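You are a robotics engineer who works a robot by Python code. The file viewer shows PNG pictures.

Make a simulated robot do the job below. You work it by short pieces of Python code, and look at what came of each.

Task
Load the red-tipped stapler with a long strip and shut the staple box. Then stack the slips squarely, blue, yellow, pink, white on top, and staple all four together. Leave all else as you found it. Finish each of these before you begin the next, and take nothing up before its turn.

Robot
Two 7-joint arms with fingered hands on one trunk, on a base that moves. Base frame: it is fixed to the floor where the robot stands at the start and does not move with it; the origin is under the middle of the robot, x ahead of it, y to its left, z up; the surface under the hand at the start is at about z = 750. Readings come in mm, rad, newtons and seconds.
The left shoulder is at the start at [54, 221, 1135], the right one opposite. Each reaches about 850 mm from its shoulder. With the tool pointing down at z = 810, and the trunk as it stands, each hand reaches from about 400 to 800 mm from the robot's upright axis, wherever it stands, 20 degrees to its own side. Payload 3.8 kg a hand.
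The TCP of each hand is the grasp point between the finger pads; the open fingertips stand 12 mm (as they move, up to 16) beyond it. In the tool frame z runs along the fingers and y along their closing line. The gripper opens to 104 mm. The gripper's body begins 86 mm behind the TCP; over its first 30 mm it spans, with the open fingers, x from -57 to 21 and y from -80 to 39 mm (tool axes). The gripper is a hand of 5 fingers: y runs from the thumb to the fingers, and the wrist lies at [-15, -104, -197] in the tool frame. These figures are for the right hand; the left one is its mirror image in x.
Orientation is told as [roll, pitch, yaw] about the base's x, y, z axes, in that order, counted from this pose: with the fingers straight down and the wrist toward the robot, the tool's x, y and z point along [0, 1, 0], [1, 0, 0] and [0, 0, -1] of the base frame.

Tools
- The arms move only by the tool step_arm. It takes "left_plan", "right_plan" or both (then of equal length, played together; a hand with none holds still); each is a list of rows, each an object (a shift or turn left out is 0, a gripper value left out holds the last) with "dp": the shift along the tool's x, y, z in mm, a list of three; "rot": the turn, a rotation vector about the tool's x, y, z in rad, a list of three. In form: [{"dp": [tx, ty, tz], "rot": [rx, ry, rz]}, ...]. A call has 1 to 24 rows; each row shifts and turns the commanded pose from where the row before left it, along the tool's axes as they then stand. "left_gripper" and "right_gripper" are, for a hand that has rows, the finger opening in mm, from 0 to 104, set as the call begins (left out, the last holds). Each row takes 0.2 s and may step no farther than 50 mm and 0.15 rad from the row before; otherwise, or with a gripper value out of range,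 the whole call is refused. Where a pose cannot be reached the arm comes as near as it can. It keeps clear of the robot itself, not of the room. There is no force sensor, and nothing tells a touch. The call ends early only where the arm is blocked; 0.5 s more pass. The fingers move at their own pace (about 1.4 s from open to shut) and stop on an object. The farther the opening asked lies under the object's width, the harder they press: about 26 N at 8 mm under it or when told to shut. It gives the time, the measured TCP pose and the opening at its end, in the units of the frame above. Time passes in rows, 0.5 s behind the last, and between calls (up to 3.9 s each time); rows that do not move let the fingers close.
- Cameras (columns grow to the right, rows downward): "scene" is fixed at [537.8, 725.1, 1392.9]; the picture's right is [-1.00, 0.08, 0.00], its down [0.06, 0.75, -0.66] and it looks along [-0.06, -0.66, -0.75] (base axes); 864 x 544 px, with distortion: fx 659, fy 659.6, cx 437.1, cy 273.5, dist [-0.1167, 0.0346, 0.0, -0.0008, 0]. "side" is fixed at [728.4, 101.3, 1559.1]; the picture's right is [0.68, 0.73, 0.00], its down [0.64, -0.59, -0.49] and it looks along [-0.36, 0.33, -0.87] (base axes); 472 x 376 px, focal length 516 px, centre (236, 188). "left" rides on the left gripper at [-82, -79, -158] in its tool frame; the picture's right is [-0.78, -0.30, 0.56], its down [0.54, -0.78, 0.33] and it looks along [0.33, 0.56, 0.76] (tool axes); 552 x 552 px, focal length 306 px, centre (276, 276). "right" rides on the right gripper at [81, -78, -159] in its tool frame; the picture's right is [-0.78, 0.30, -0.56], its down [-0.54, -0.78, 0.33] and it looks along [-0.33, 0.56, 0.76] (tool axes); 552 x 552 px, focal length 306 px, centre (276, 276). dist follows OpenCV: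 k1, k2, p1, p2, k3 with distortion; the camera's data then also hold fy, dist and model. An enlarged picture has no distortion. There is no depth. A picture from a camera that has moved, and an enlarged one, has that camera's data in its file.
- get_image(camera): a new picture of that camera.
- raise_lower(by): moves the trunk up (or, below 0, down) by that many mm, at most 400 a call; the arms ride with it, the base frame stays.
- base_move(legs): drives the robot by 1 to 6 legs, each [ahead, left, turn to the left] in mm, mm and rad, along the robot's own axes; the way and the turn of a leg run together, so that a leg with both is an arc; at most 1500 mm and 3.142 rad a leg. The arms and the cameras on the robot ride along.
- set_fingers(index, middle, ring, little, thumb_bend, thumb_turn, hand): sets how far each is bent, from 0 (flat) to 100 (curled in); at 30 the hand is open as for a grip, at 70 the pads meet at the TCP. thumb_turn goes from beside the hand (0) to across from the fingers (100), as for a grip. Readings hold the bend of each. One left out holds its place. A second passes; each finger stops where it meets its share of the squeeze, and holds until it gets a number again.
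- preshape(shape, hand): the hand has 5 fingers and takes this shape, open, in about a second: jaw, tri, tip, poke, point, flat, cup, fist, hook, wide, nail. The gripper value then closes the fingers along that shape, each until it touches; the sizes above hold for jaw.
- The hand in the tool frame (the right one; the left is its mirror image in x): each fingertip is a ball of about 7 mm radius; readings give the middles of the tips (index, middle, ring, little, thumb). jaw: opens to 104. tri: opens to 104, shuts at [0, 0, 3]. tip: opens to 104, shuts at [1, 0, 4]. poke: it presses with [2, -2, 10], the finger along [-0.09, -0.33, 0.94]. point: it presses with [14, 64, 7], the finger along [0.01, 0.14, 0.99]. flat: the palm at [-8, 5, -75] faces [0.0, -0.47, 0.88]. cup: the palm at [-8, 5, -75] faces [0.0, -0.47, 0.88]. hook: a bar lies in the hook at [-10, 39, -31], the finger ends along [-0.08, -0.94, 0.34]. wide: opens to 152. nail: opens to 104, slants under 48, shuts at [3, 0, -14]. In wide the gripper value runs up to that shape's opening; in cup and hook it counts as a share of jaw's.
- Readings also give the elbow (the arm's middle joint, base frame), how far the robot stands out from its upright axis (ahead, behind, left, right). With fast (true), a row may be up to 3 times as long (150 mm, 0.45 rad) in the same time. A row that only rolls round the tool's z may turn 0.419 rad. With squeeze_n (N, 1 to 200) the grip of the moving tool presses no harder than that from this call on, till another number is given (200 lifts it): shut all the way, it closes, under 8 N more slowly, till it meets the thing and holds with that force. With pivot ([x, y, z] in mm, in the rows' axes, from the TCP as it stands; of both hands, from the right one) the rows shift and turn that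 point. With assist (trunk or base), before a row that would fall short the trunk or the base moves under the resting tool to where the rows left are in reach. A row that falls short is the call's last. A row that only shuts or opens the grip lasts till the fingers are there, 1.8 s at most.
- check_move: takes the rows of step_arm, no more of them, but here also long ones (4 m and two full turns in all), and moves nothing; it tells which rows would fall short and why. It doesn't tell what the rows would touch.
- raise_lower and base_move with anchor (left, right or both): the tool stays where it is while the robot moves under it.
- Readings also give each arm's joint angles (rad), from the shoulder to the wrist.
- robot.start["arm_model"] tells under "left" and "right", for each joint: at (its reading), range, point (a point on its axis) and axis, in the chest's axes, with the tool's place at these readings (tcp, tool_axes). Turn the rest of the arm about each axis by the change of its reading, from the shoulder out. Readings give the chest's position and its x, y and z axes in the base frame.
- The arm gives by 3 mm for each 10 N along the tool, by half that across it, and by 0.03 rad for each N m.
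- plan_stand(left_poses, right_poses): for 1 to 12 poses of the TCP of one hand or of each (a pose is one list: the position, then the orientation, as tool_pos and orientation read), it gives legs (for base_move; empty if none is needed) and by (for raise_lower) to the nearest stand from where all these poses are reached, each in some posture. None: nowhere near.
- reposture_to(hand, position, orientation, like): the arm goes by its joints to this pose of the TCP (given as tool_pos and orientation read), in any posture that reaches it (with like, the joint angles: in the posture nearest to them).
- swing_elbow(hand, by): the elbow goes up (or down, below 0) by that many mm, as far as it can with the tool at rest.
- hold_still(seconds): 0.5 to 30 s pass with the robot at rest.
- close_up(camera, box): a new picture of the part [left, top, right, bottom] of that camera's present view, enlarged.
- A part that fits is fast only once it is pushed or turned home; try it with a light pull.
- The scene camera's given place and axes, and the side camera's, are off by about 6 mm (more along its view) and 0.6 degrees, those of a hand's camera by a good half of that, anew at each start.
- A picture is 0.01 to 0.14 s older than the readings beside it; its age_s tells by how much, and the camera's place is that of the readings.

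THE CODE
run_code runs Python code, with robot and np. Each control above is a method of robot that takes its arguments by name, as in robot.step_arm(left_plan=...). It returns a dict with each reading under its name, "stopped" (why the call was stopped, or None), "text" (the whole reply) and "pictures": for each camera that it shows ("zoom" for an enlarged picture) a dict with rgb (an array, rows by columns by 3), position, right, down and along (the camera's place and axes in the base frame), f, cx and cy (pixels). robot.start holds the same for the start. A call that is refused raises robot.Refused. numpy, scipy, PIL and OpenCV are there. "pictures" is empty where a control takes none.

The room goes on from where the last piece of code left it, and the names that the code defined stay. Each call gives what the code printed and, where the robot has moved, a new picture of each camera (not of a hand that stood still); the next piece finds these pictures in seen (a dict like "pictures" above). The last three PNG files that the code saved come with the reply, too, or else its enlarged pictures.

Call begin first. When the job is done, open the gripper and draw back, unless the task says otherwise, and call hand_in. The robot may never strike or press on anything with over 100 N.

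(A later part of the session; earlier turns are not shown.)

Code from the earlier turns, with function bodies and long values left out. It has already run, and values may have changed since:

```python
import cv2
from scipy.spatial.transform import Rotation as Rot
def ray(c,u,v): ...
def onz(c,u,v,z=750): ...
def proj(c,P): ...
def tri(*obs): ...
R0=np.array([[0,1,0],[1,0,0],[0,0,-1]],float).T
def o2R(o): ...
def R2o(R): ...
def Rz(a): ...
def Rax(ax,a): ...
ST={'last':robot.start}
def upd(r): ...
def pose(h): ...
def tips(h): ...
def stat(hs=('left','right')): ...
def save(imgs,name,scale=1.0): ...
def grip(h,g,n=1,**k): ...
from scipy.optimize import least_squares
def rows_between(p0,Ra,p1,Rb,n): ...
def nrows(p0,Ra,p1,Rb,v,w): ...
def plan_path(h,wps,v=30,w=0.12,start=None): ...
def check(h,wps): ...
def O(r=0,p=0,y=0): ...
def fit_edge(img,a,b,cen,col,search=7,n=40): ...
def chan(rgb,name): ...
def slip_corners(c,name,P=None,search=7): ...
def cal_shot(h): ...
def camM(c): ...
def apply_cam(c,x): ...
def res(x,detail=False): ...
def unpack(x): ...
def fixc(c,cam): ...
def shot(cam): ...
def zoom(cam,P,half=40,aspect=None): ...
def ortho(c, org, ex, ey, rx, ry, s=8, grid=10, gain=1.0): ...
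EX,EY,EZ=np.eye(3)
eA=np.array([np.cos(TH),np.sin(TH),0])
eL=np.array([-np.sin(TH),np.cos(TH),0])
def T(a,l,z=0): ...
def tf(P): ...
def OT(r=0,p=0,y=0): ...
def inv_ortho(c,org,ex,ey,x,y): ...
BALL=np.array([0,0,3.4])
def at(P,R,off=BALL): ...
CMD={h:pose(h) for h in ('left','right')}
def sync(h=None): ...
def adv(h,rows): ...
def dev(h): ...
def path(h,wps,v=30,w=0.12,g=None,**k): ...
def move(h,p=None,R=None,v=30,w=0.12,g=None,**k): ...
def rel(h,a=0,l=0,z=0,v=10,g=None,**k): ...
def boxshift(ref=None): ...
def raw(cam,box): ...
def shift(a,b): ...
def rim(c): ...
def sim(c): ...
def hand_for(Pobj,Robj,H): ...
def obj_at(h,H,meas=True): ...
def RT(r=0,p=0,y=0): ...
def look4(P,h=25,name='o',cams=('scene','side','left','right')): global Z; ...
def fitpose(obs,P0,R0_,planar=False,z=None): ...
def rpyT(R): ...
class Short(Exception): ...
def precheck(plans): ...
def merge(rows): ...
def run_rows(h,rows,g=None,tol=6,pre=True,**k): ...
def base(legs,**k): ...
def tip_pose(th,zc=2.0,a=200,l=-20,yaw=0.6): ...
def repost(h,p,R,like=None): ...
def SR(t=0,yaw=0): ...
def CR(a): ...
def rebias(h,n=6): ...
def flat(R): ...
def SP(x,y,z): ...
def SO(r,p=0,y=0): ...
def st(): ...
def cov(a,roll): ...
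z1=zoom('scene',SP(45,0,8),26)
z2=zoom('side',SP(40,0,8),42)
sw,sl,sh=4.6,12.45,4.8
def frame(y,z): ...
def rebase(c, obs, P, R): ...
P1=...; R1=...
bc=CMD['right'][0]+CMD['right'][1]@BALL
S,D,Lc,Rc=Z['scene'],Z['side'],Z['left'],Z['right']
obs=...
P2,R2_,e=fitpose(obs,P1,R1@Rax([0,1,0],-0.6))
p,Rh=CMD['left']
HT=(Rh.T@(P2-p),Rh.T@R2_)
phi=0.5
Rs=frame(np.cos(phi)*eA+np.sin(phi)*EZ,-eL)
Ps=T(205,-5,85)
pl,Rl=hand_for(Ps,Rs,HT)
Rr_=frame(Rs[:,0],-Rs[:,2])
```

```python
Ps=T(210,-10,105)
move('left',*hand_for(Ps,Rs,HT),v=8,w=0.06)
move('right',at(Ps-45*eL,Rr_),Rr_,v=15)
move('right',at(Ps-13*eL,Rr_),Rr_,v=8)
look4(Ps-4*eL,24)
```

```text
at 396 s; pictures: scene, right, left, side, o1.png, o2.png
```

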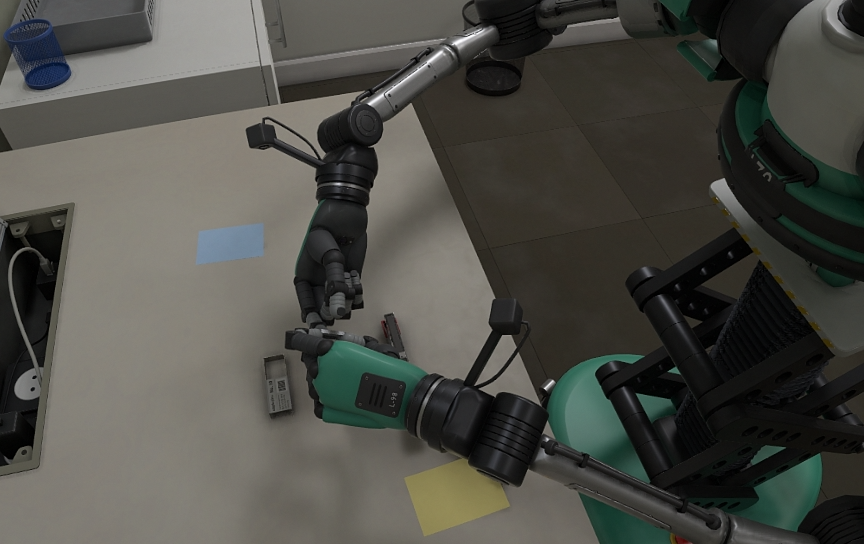

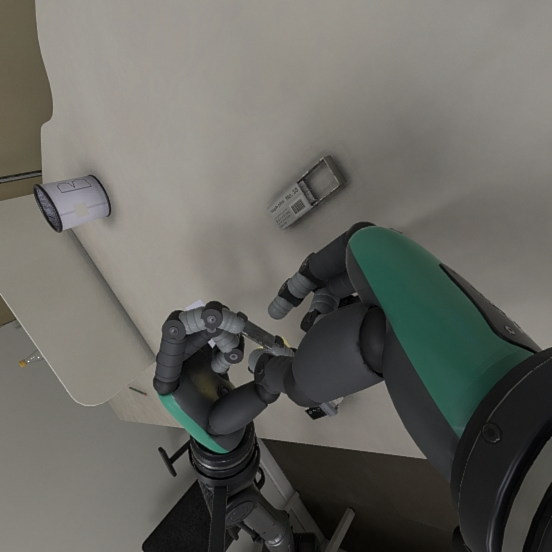

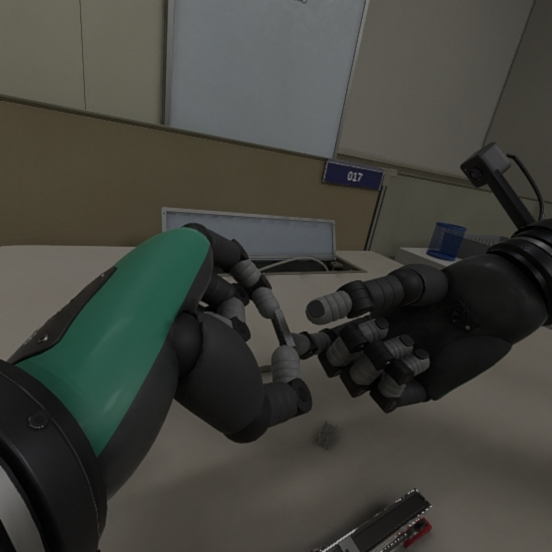

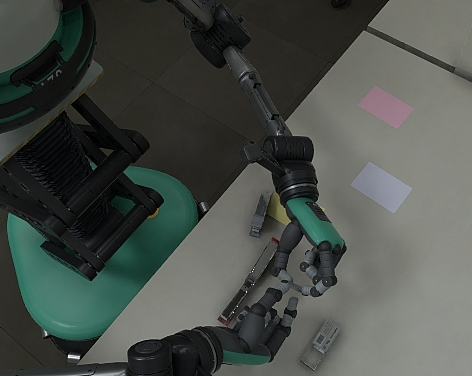

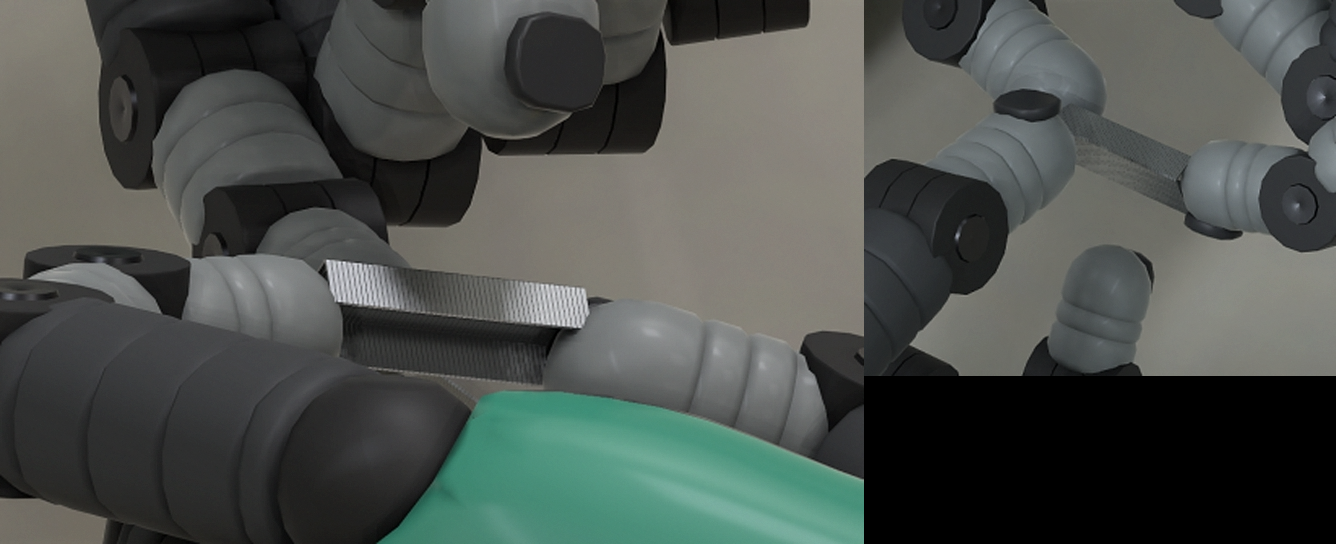

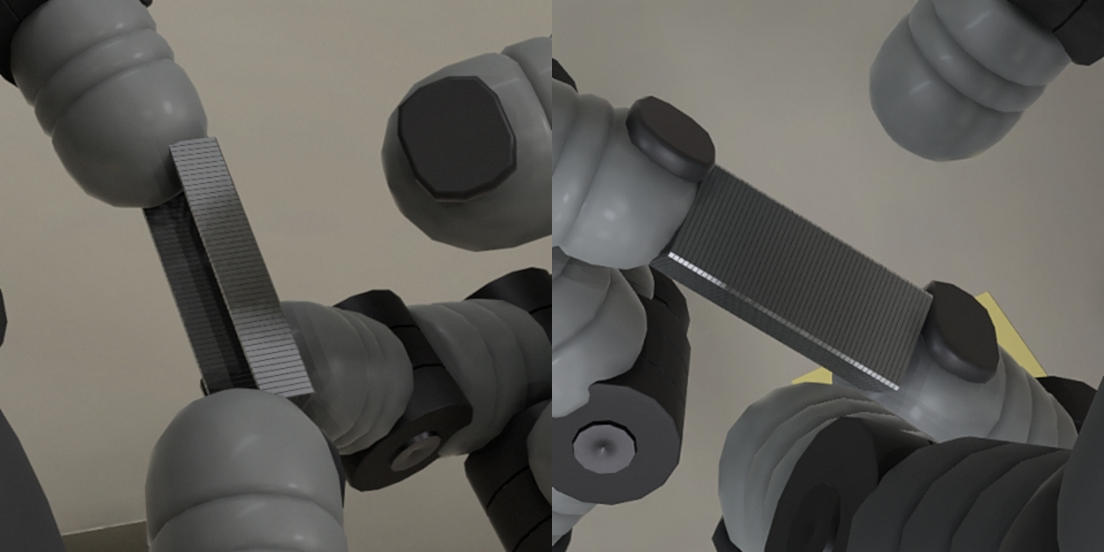

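```python
S,D,Lc,Rc=Z['scene'],Z['side'],Z['left'],Z['right']
P1,R1,e=fitpose([(S,(-sw,sl,0),326,261),(S,(-sw,-sl,0),586,289),(S,(-sw,sl,-sh),331,301),(S,(-sw,-sl,-sh),588,329),(S,(sw,-sl,-sh),542,385),(D,(-sw,sl,0),313,178),(D,(-sw,sl,-sh),328,157),(D,(sw,sl,0),321,212),(D,(-sw,-sl,-sh),213,104)],Ps,Rs);print(Rs.T@(P1-Ps),Rot.from_matrix(Rs.T@R1).as_rotvec(),e)
L2,x,e=rebase(Lc,[((-sw,sl,-sh),169,145),((-sw,sl,0),216,138),((-sw,-sl,0),315,393)],P1,R1);print(x,e)
R2,x,e=rebase(Rc,[((sw,sl,0),164,166),((-sw,sl,0),117,255),((sw,-sl,0),380,296),((-sw,-sl,0),345,389)],P1,R1);print(x,e)
ix,e1=tri((D,243,288),(R2,392,88),(L2,305,368));th,e2=tri((S,511,52),(D,165,157),(L2,478,155),(R2,255,470))
print(R1.T@(ix-P1),e1,R1.T@(th-P1),e2,[R1.T@(t-P1) for t in tips('right')[[0,4]]])
p,Rh=CMD['right'];print(Rh.T@(ix-p),Rh.T@(th-p))
```

```text
[-0.36  0.97  0.45] [ 0.01 -0.16  0.02] 1.1328925903832596
[0.27 1.22 1.45] 3.066109356269692
[ 0.89 -1.42  1.8 ] 5.777251873573334
[18.32 -0.92  9.5 ] [0.26 0.17 0.33] [-17.74  -0.25  15.42] [0.64 0.28 0.33 0.57] [array([19.8 , -2.44,  9.82]), array([-16.85,  -1.38,  16.14])]
[ 0.29 16.17  3.58] [  0.19 -20.38   3.66]
at 396 s; pictures: none, as the robot has not moved
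```

```python
GP=np.array([0.2,-1.6,4.05])
Rr_=Rax(R1[:,1],-0.05)@frame(R1[:,0],-R1[:,2])
move('right',at(P1+R1@[0,0,10],Rr_,GP),Rr_,v=4,w=0.06)
move('right',at(P1+R1@[0,0,-2.4],Rr_,GP),Rr_,v=3,g=17)
print([R1.T@(t-P1) for t in tips('right')[[0,4]]],ST['last']['right_finger_gap'])
look4(P1,22)
```

```text
[array([15.92, -2.08, -2.2 ]), array([-13.8 ,  -0.94,  -2.12])] 17.8
at 399 s; pictures: scene, right, side, o1.png, o2.png
```

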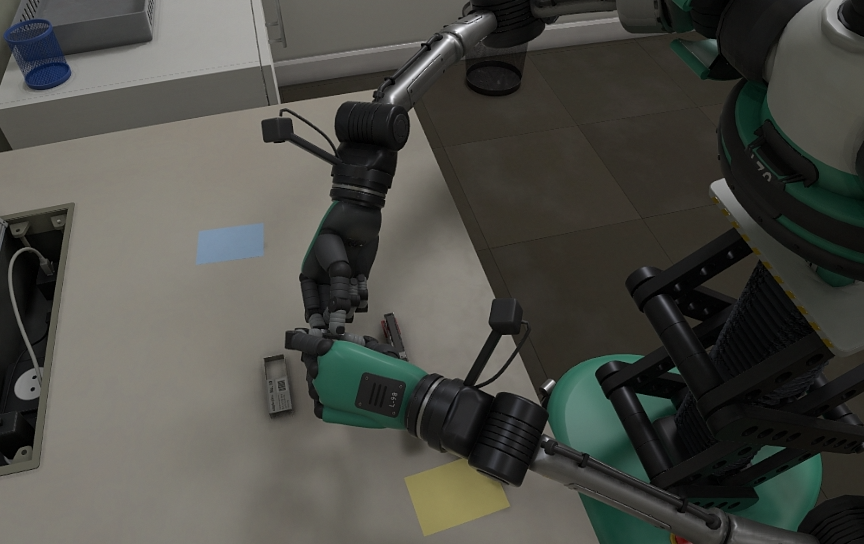

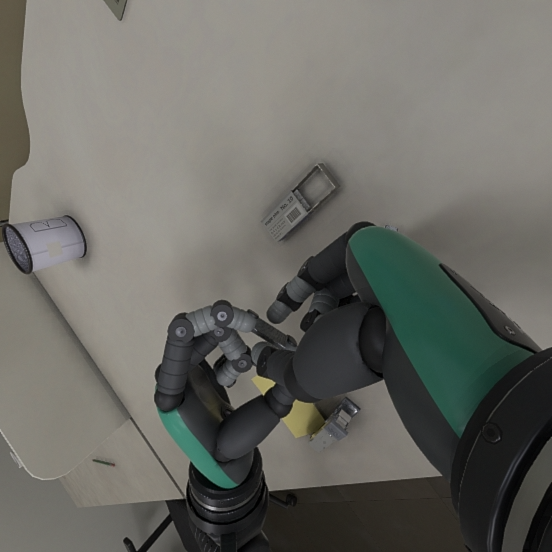

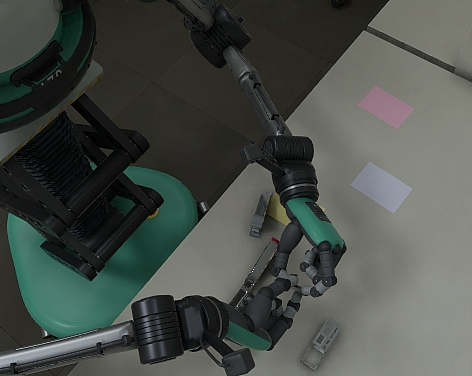

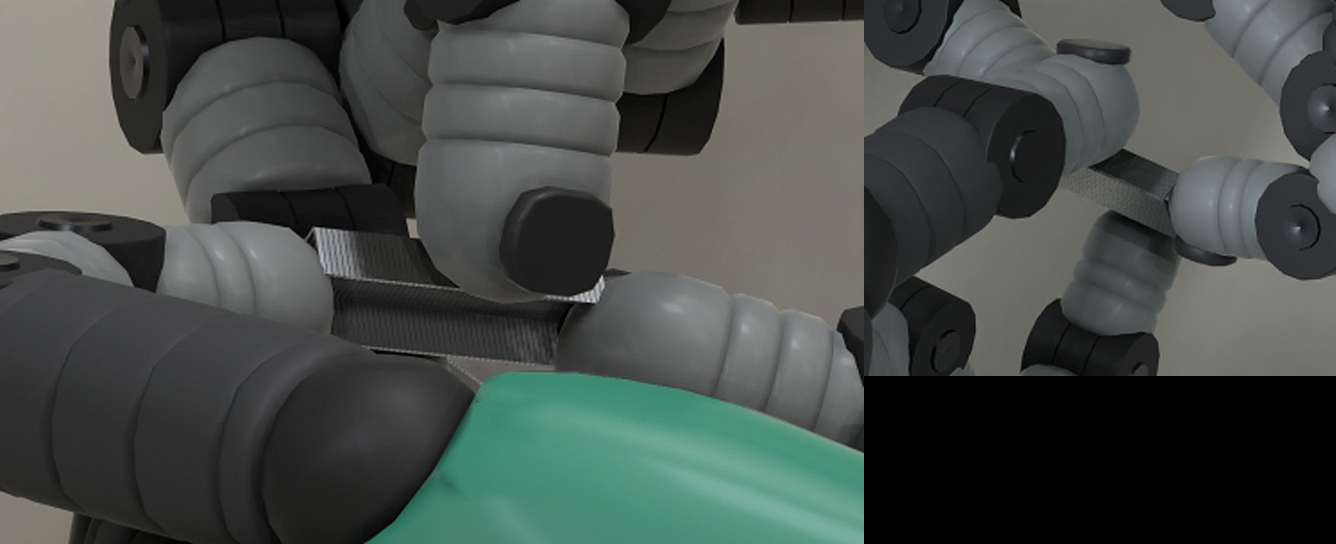

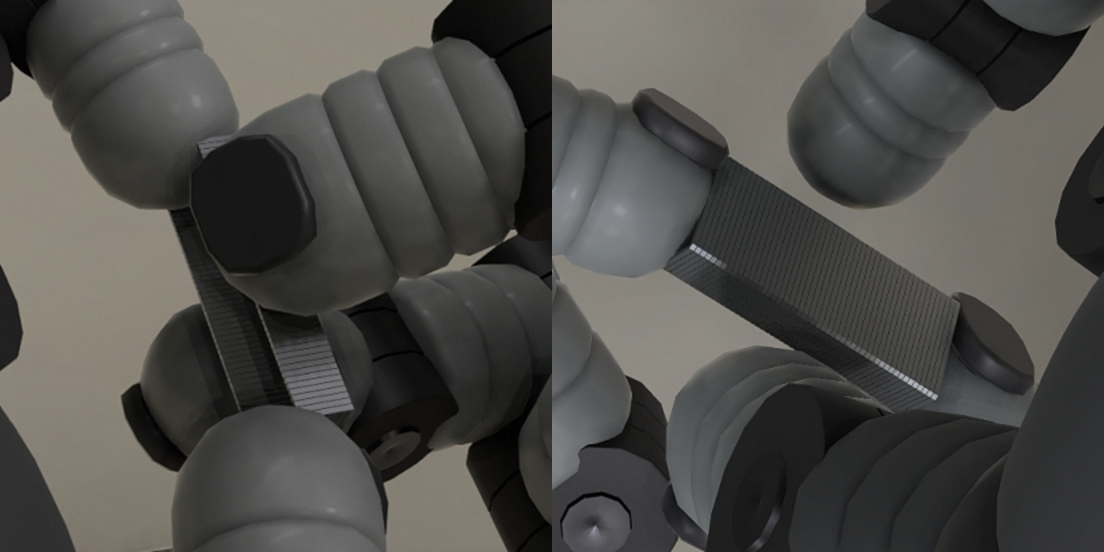

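```python
grip('right',0,squeeze_n=2);grip('right',0,n=3)
print([R1.T@(t-P1) for t in tips('right')[[0,4]]],ST['last']['right_finger_gap'],ST['last']['left_finger_gap'])
look4(P1,22)
```

```text
[array([11.12, -0.66, -1.98]), array([-10.01,  -1.71,  -1.86])] 8.1 17.6
at 400 s; pictures: scene, right, side, o1.png, o2.png
```

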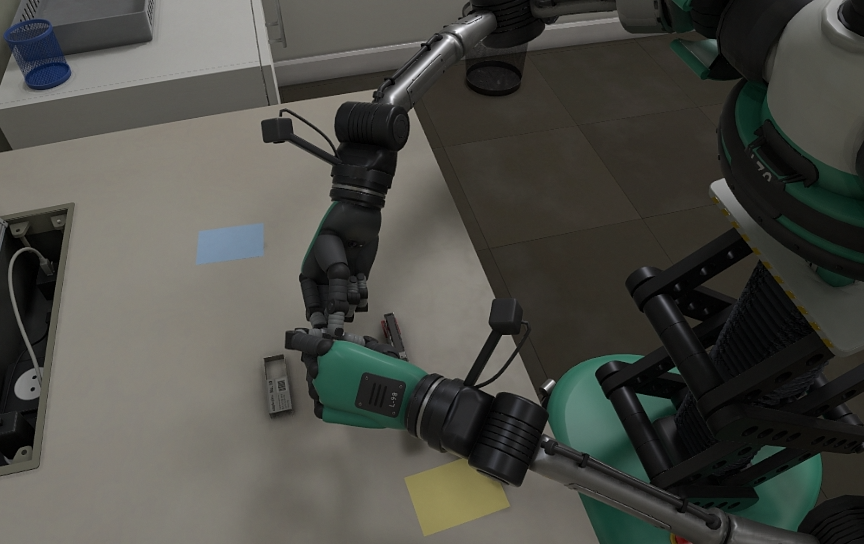

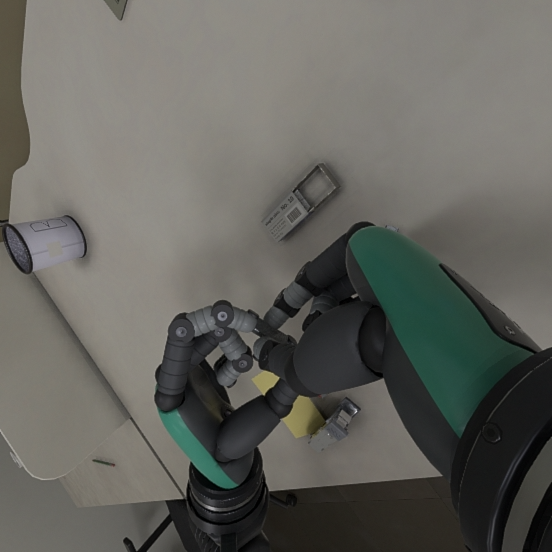

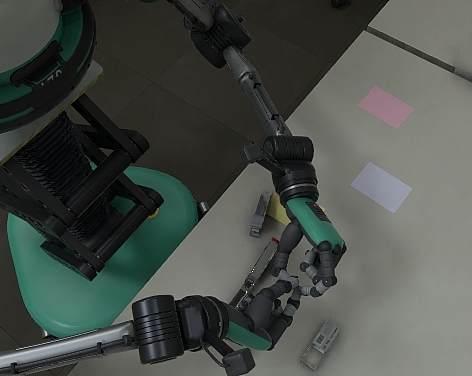

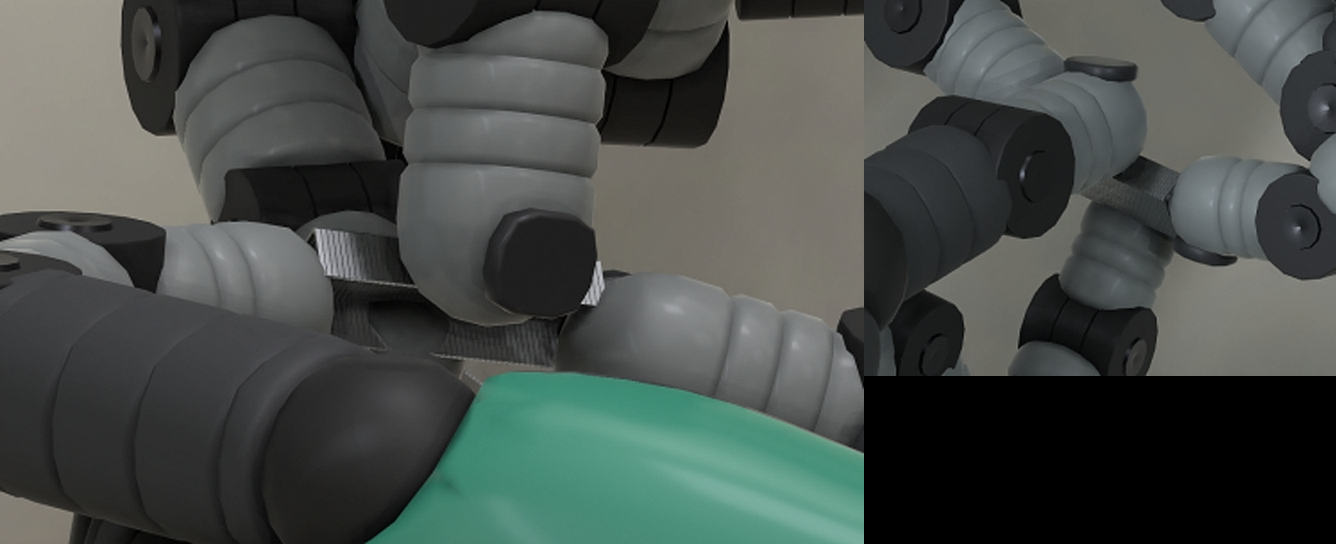

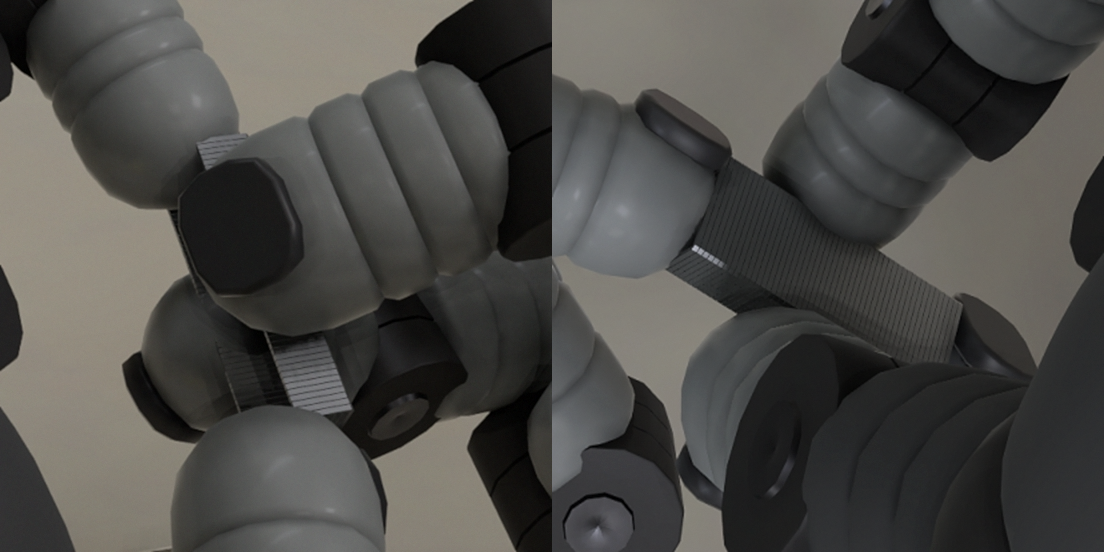

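```python
p,Rh=CMD['right'];HTR=(Rh.T@(P1-p),Rh.T@R1)
grip('left',36)
print(ST['last']['right_finger_gap'])
move('left',CMD['left'][0]+R1@[0,0,-25],v=5)
look4(P1,22,cams=('scene','right'));print(ST['last']['right_finger_gap'])
```

```text
8.1
8.1
at 403 s; pictures: scene, left, side, o1.png
```

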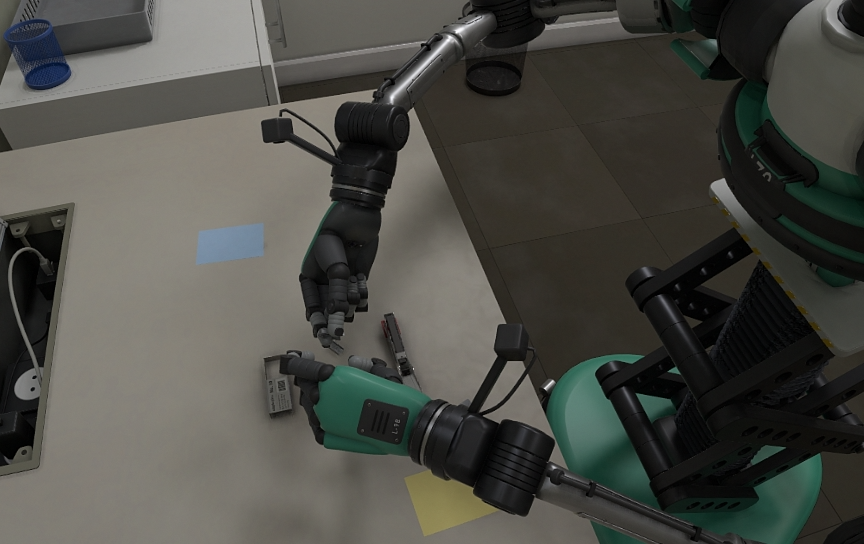

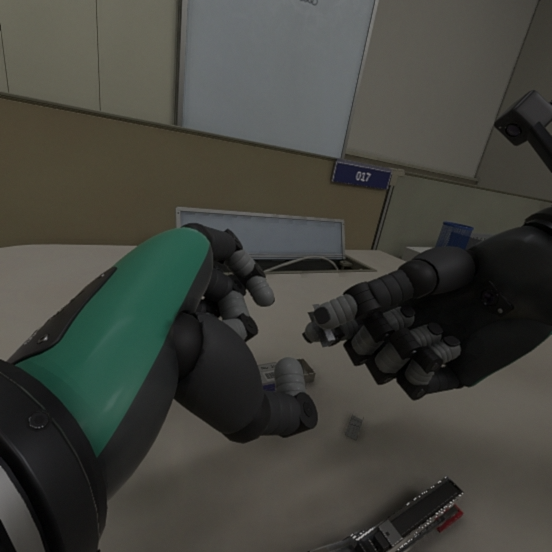

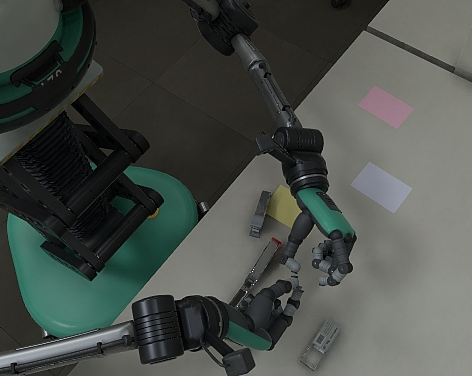

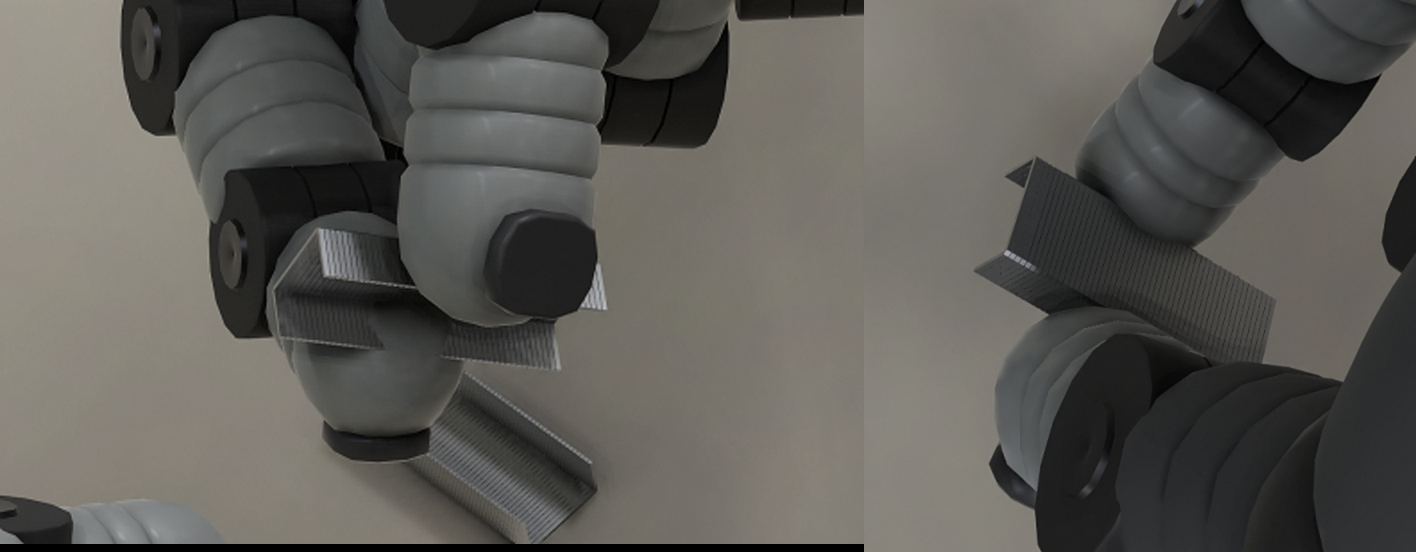

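```python
move('left',T(200,120,130),OT(-0.6,0,0),v=20)
upd(robot.preshape(shape='tip',hand='left'));grip('left',20)
# magazine frame: origin front top centre, x to the front, y = left of it (+a), z up
Mo=T(139.0,-85.1,20.8);sl_=np.radians(9.5)
xm=(0.035*eA-eL);xm/=np.linalg.norm(xm);xm=xm*np.cos(sl_)+EZ*np.sin(sl_);ym=np.cross(EZ,xm);ym/=np.linalg.norm(ym);RM=np.c_[xm,ym,np.cross(xm,ym)]
def strip_target(xc,yc,zc,tilt):
    # strip x along +y of the magazine, its crown up, front end dipped by tilt; (xc,yc,zc) = place of its centre of sides
    R=RM@Rax([0,1,0],tilt)@np.array([[0,1,0],[-1,0,0],[0,0,1]],float).T
    return Mo+RM@[xc,yc,zc]-R@[0,0,-2.4],R
Pt,Rt=strip_target(-24,0,20,0.6)
pr,Rr_=hand_for(Pt,Rt,HTR);print(rpyT(Rr_@R0.T))
path('right',[(T(190,-50,100),OT(1.0,0.4,0)),(pr+[0,0,35],Rr_)],v=10,w=0.07)
move('right',pr,Rr_,v=6)
move('left',T(175,45,60),OT(-0.75,-0.25,-0.1),v=20)
look4(Mo+RM@[-22,0,8],26)
```

```text
[ 0.43 -0.05  0.01]
at 416 s; pictures: scene, right, left, side, o1.png, o2.png
```

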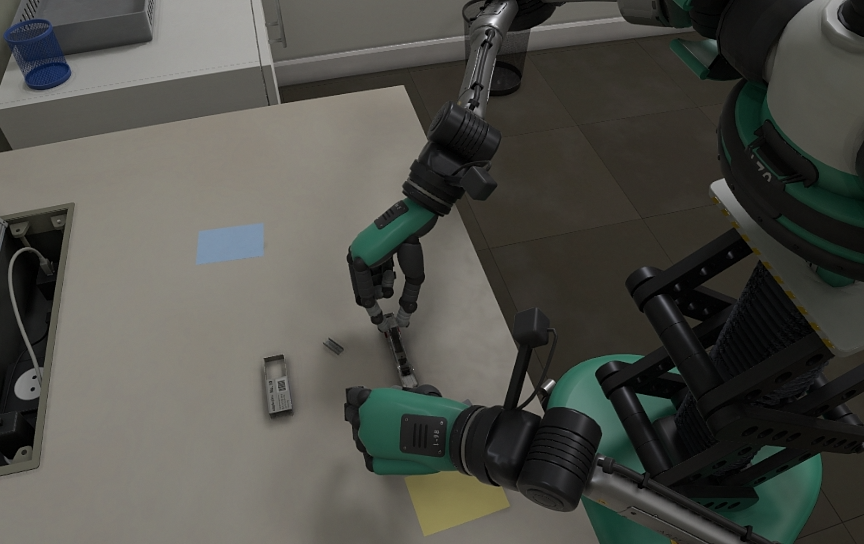

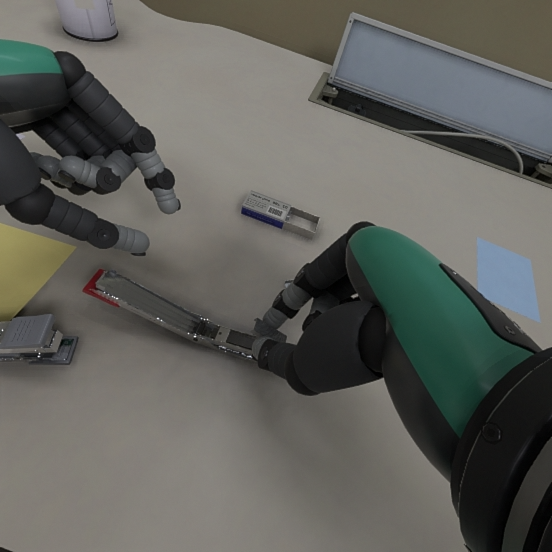

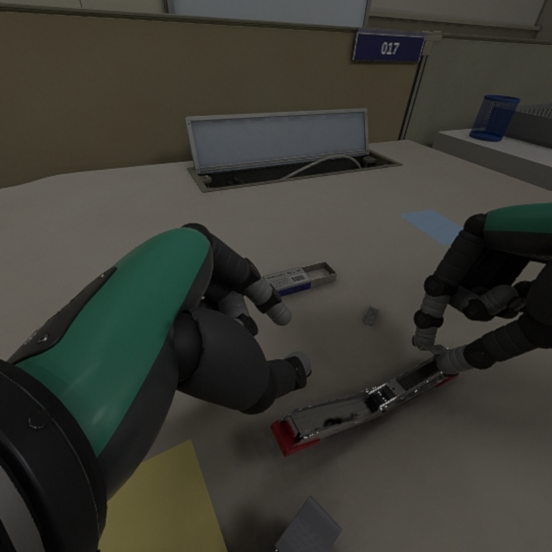

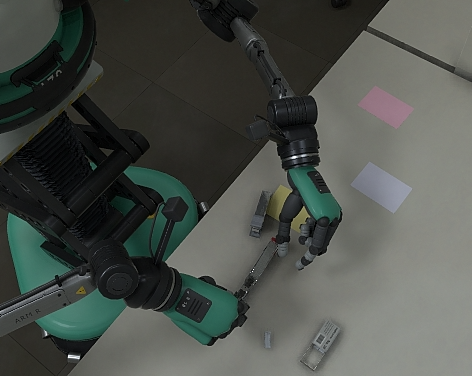

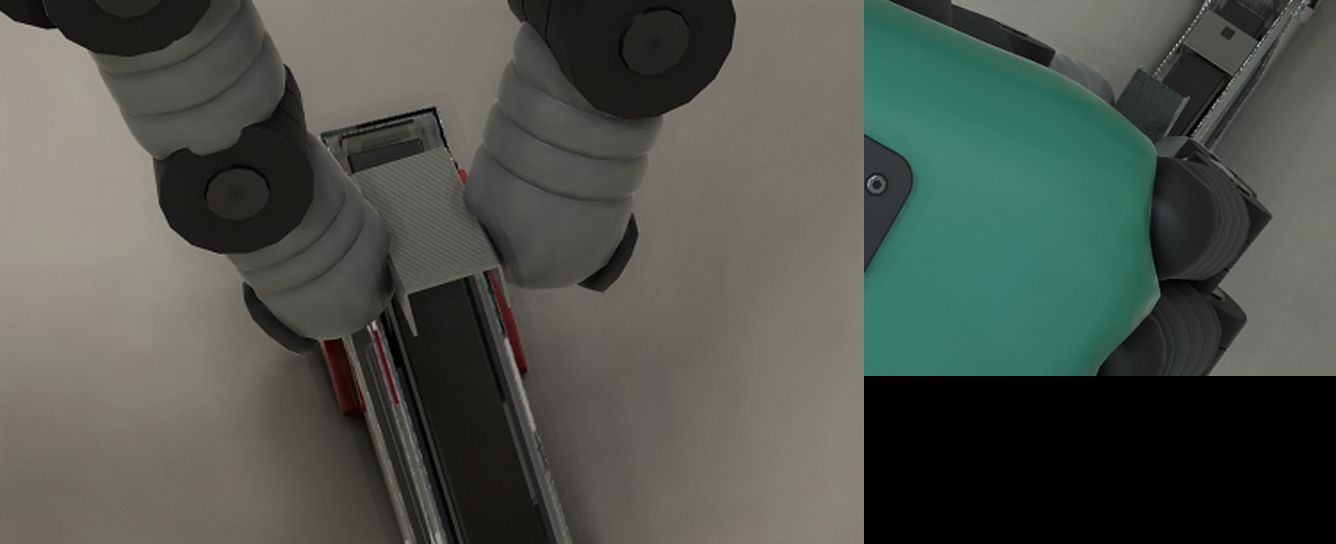

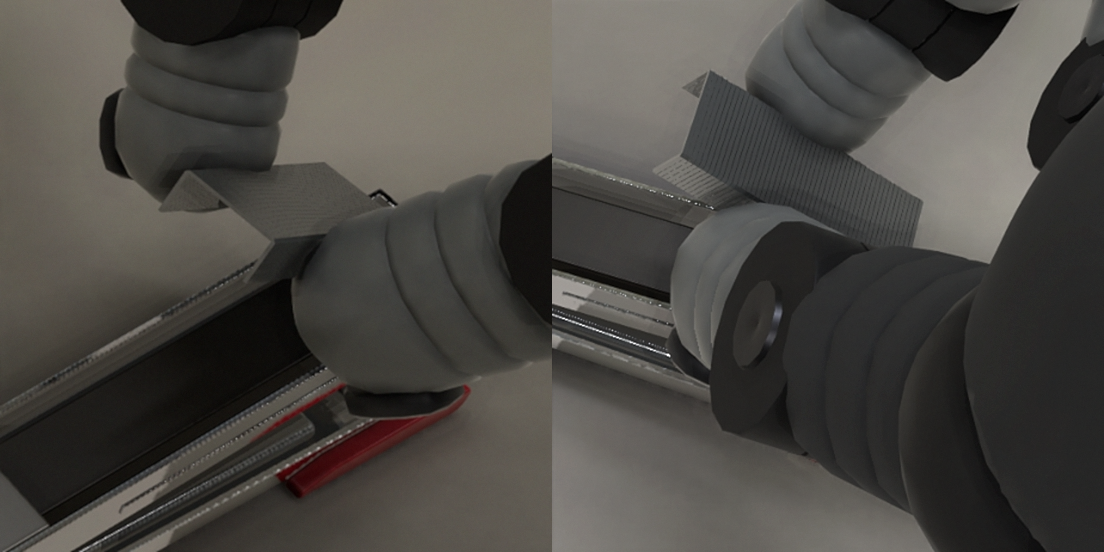

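```python
S,D,Lc,Rc=Z['scene'],Z['side'],Z['left'],Z['right']
oS=[((sw,sl,0),406,293),((-sw,sl,0),499,264),((-sw,-sl,0),443,147),((sw,-sl,0),352,176),((sw,sl,-sh),415,336)]
oL=[((sw,sl,0),188,171),((sw,sl,-sh),160,210),((-sw,sl,0),274,238),((-sw,sl,-sh),247,284),((sw,-sl,0),324,162)]
oR=[((sw,sl,0),157,70),((sw,sl,-sh),131,89),((-sw,sl,0),128,156),((-sw,sl,-sh),100,170),((sw,-sl,0),371,201)]
oD=[((-sw,sl,0),276,67),((sw,sl,0),326,98)]
def fitfree(fixed,free,P0,R0_):
    # hand cameras may shift a little
    def f(x):
        R=Rot.from_rotvec(x[3:6]).as_matrix()@R0_;P=P0+x[:3];out=[]
        for k,(c,ob) in enumerate(fixed+free):
            if k>=len(fixed):
                j=6+3*(k-len(fixed));c=dict(c);c['position']=c['position']+x[j:j+3];out.append(x[j:j+3]*0.1)
            for X,u,v in ob:
                Q=P+R@np.array(X,float);out.append((proj(c,Q)-[u,v])*((Q-c['position'])@c['along'])/c['f'])
        return np.concatenate(out)
    s=least_squares(f,np.zeros(6+3*len(free)));x=s.x
    return P0+x[:3],Rot.from_rotvec(x[3:6]).as_matrix()@R0_,np.abs(s.fun).max()
P1,R1,e=fitfree([(S,oS),(D,oD)],[(Lc,oL),(Rc,oR)],Pt,Rt)
def mf(Q): return RM.T@(Q-Mo)
print(mf(P1+R1@[0,0,-2.4]),Rot.from_matrix(RM.T@R1@Rt.T@RM).as_rotvec(),e)
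print('front legs',mf(P1+R1@[sw,-sl,-sh]),mf(P1+R1@[-sw,-sl,-sh]))
def draw(c,segs,gain=1.3):
    im=np.clip(c['rgb']*gain,0,255).astype(np.uint8).copy()
    for a,b,col in segs:
        cv2.line(im,tuple(int(round(x*16)) for x in proj(c,a)-0.5),tuple(int(round(x*16)) for x in proj(c,b)-0.5),col,1,cv2.LINE_AA,4)
    return im
def magsegs():
    M=lambda *x:Mo+RM@np.array(x,float)
    return [(M(0,s*5.8,0),M(-55,s*5.8,0),(0,255,0)) for s in(-1,1)]+[(M(-1.5,s*3.55,-2.8),M(-55,s*3.55,-2.8),(255,255,0)) for s in(-1,1)]+[(M(0,-5.8,0),M(0,5.8,0),(0,255,0))]
save([draw(z1,magsegs())],'o1.png');save([draw(z2,magsegs()),draw(Lc,magsegs(),1.8)],'o2.png')
```

```text
[-25.26   1.21  21.24] [-0.08 -0.01  0.04] 0.48011226057423584
front legs [-16.45   5.45  11.95] [-16.1   -3.71  12.65]
at 416 s; pictures: o1.png, o2.png
```

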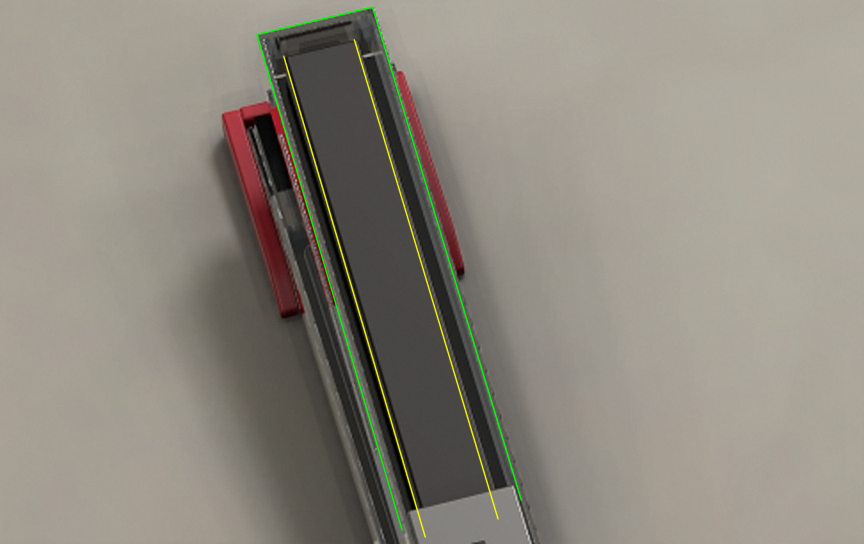

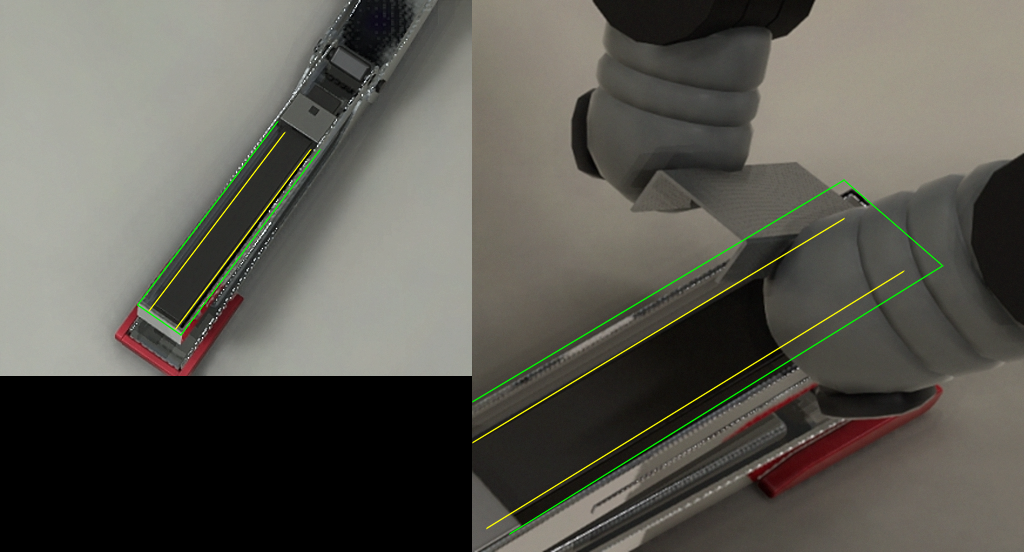

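```python
Mo=Mo+RM@[0,-0.35,0]
p,Rh=CMD['right'];HTR=(Rh.T@(P1-p),Rh.T@R1)
Pt,Rt=strip_target(-24,0,11.8,0.6)
move('right',*hand_for(Pt,Rt,HTR),v=3,w=0.04)
def stripsegs(P,R):
    q=lambda *x:P+R@np.array(x,float);c=(255,0,255)
    return [(q(s*sw,sl,0),q(s*sw,-sl,0),c) for s in(-1,1)]+[(q(-sw,t*sl,0),q(sw,t*sl,0),c) for t in(-1,1)]+[(q(s*sw,t*sl,0),q(s*sw,t*sl,-sh),c) for s in(-1,1) for t in(-1,1)]
def view(P,R):
    global Z
    Z={'scene':zoom('scene',Mo+RM@[-22,0,4],17),'side':zoom('side',Mo+RM@[-30,0,8],26),'left':zoom('left',Mo+RM@[-22,0,4],22),'right':zoom('right',Mo+RM@[-22,0,4],22)}
    save([np.clip(Z['scene']['rgb']*1.4,0,255),draw(Z['side'],stripsegs(P,R))],'o1.png');save([np.clip(Z['left']['rgb']*1.8,0,255),np.clip(Z['right']['rgb']*1.2,0,255)],'o2.png')
    print('expected in scene',[proj(Z['scene'],P+R@np.array(X)).round(0) for X,_,_ in oS])
view(Pt,Rt)
```

```text
expected in scene [array([415., 308.]), array([530., 281.]), array([463., 142.]), array([351., 169.]), array([425., 362.])]
at 418 s; pictures: scene, right, side, o1.png, o2.png
```

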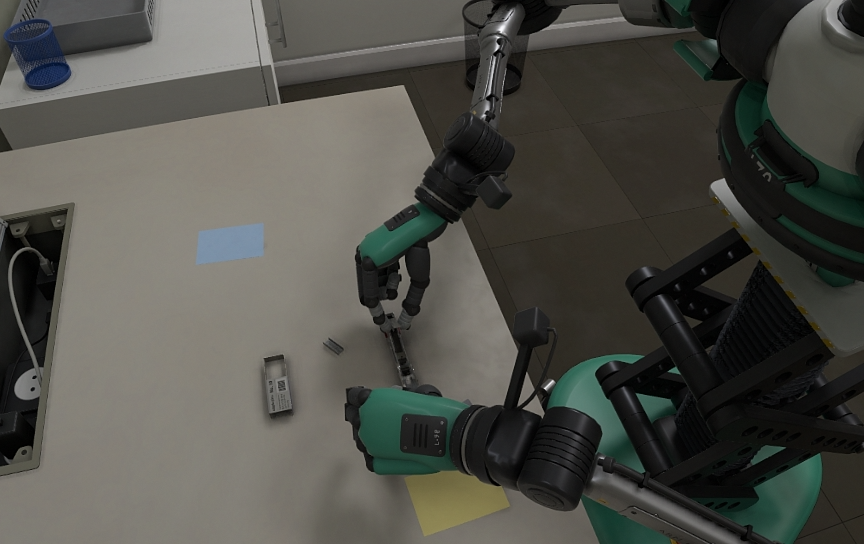

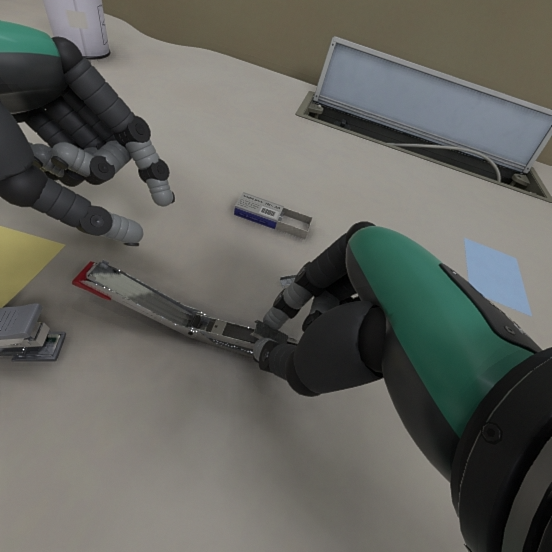

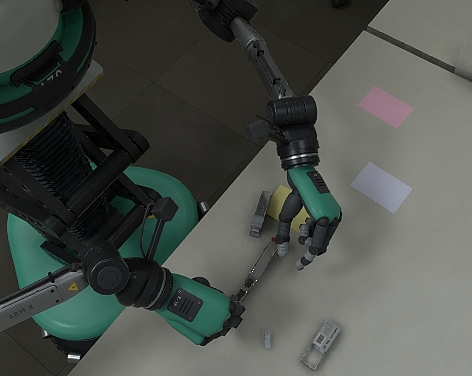

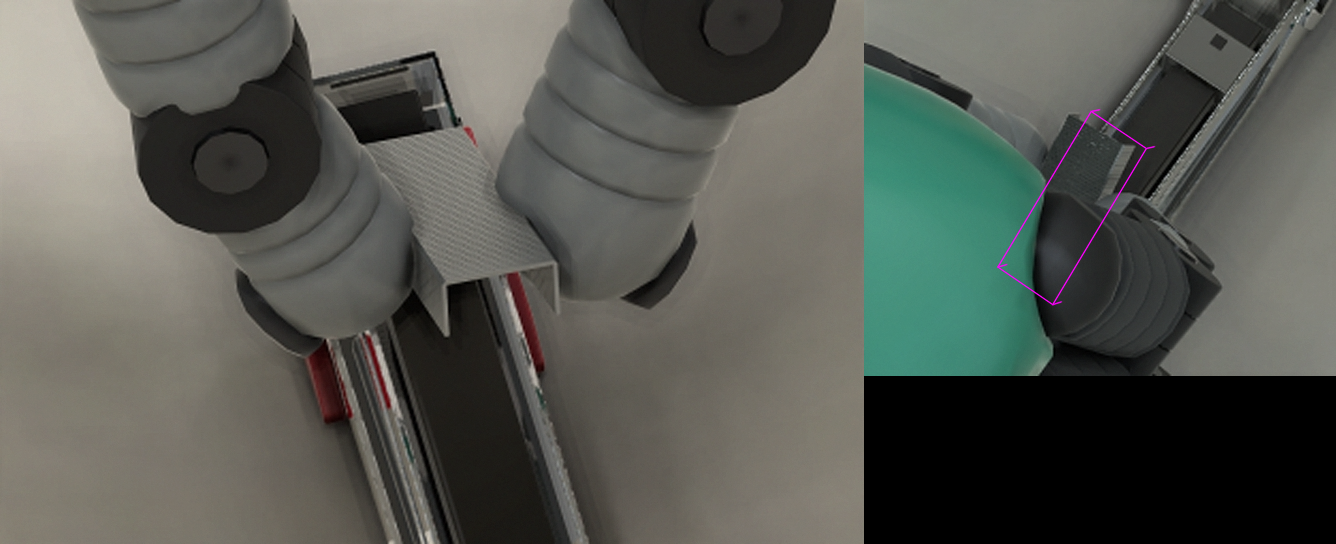

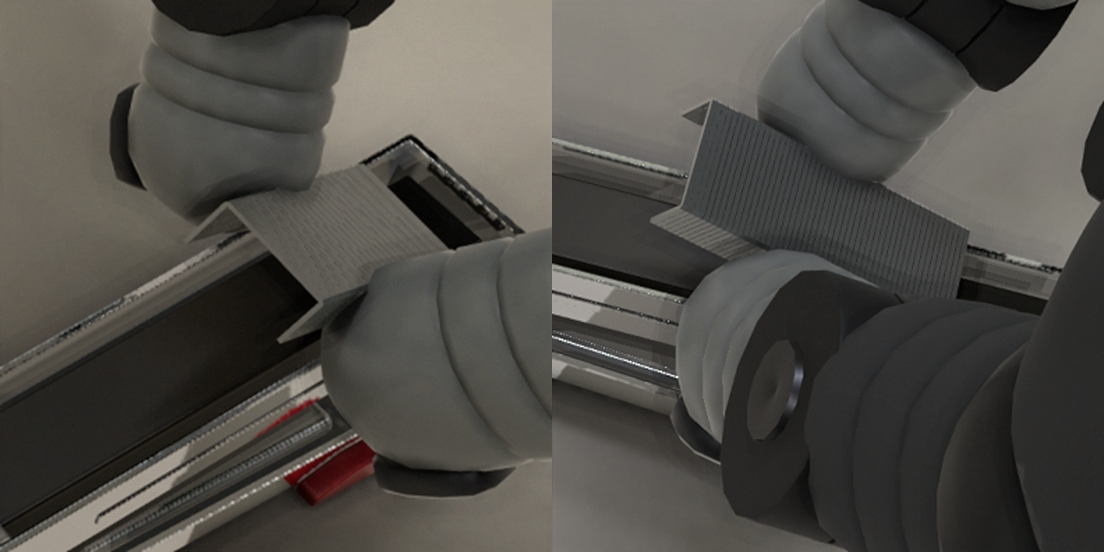

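```python
S,D,Lc,Rc=Z['scene'],Z['side'],Z['left'],Z['right']
oS=[((sw,sl,0),444,284),((-sw,sl,0),556,262),((-sw,-sl,0),463,127),((sw,sl,-sh),447,336),((-sw,sl,-sh),557,314)]
oL=[((sw,sl,0),226,201),((sw,sl,-sh),185,242),((-sw,sl,0),321,301),((-sw,sl,-sh),278,342),((sw,-sl,0),364,163)]
oR=[((sw,sl,0),158,99),((sw,sl,-sh),130,117),((-sw,sl,0),129,205),((-sw,sl,-sh),98,221),((sw,-sl,0),417,230)]
oD=[((-sw,sl,0),206,114),((sw,sl,0),259,146)]
P1,R1,e=fitfree([(S,oS),(D,oD)],[(Lc,oL),(Rc,oR)],Pt,Rt)
print(mf(P1+R1@[0,0,-2.4]),Rot.from_matrix(RM.T@R1@Rt.T@RM).as_rotvec(),e)
print('front legs',mf(P1+R1@[sw,-sl,-sh]),mf(P1+R1@[-sw,-sl,-sh]))
print(dev('right'))
p,Rh=CMD['right'];print(Rh.T@(P1-p),Rot.from_matrix(Rh.T@R1@HTR[1].T).as_rotvec(),HTR[0])
```

```text
[-22.27  -1.36  11.46] [ 0.12 -0.02  0.01] 0.19725083609643762
front legs [-13.25   4.41   3.25] [-13.15  -4.72   2.1 ]
(array([-1.4 ,  0.46,  0.6 ]), array([-1.98,  1.58,  0.95]))
[ 0.38 -1.56  0.52] [-0.1  -0.01 -0.08] [ 1.95 -0.05  1.42]
at 418 s; pictures: none, as the robot has not moved
```

```python
HTR=(Rh.T@(P1-p),Rh.T@R1)
Pt,Rt=strip_target(-24,0,10.8,0.6)
move('right',*hand_for(Pt,Rt,HTR),v=3,w=0.04)
view(Pt,Rt)
```

```text
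expected in scene [array([415., 314.]), array([530., 286.]), array([463., 148.]), array([425., 368.]), array([539., 340.])]
at 419 s; pictures: scene, right, side, o1.png, o2.png
```

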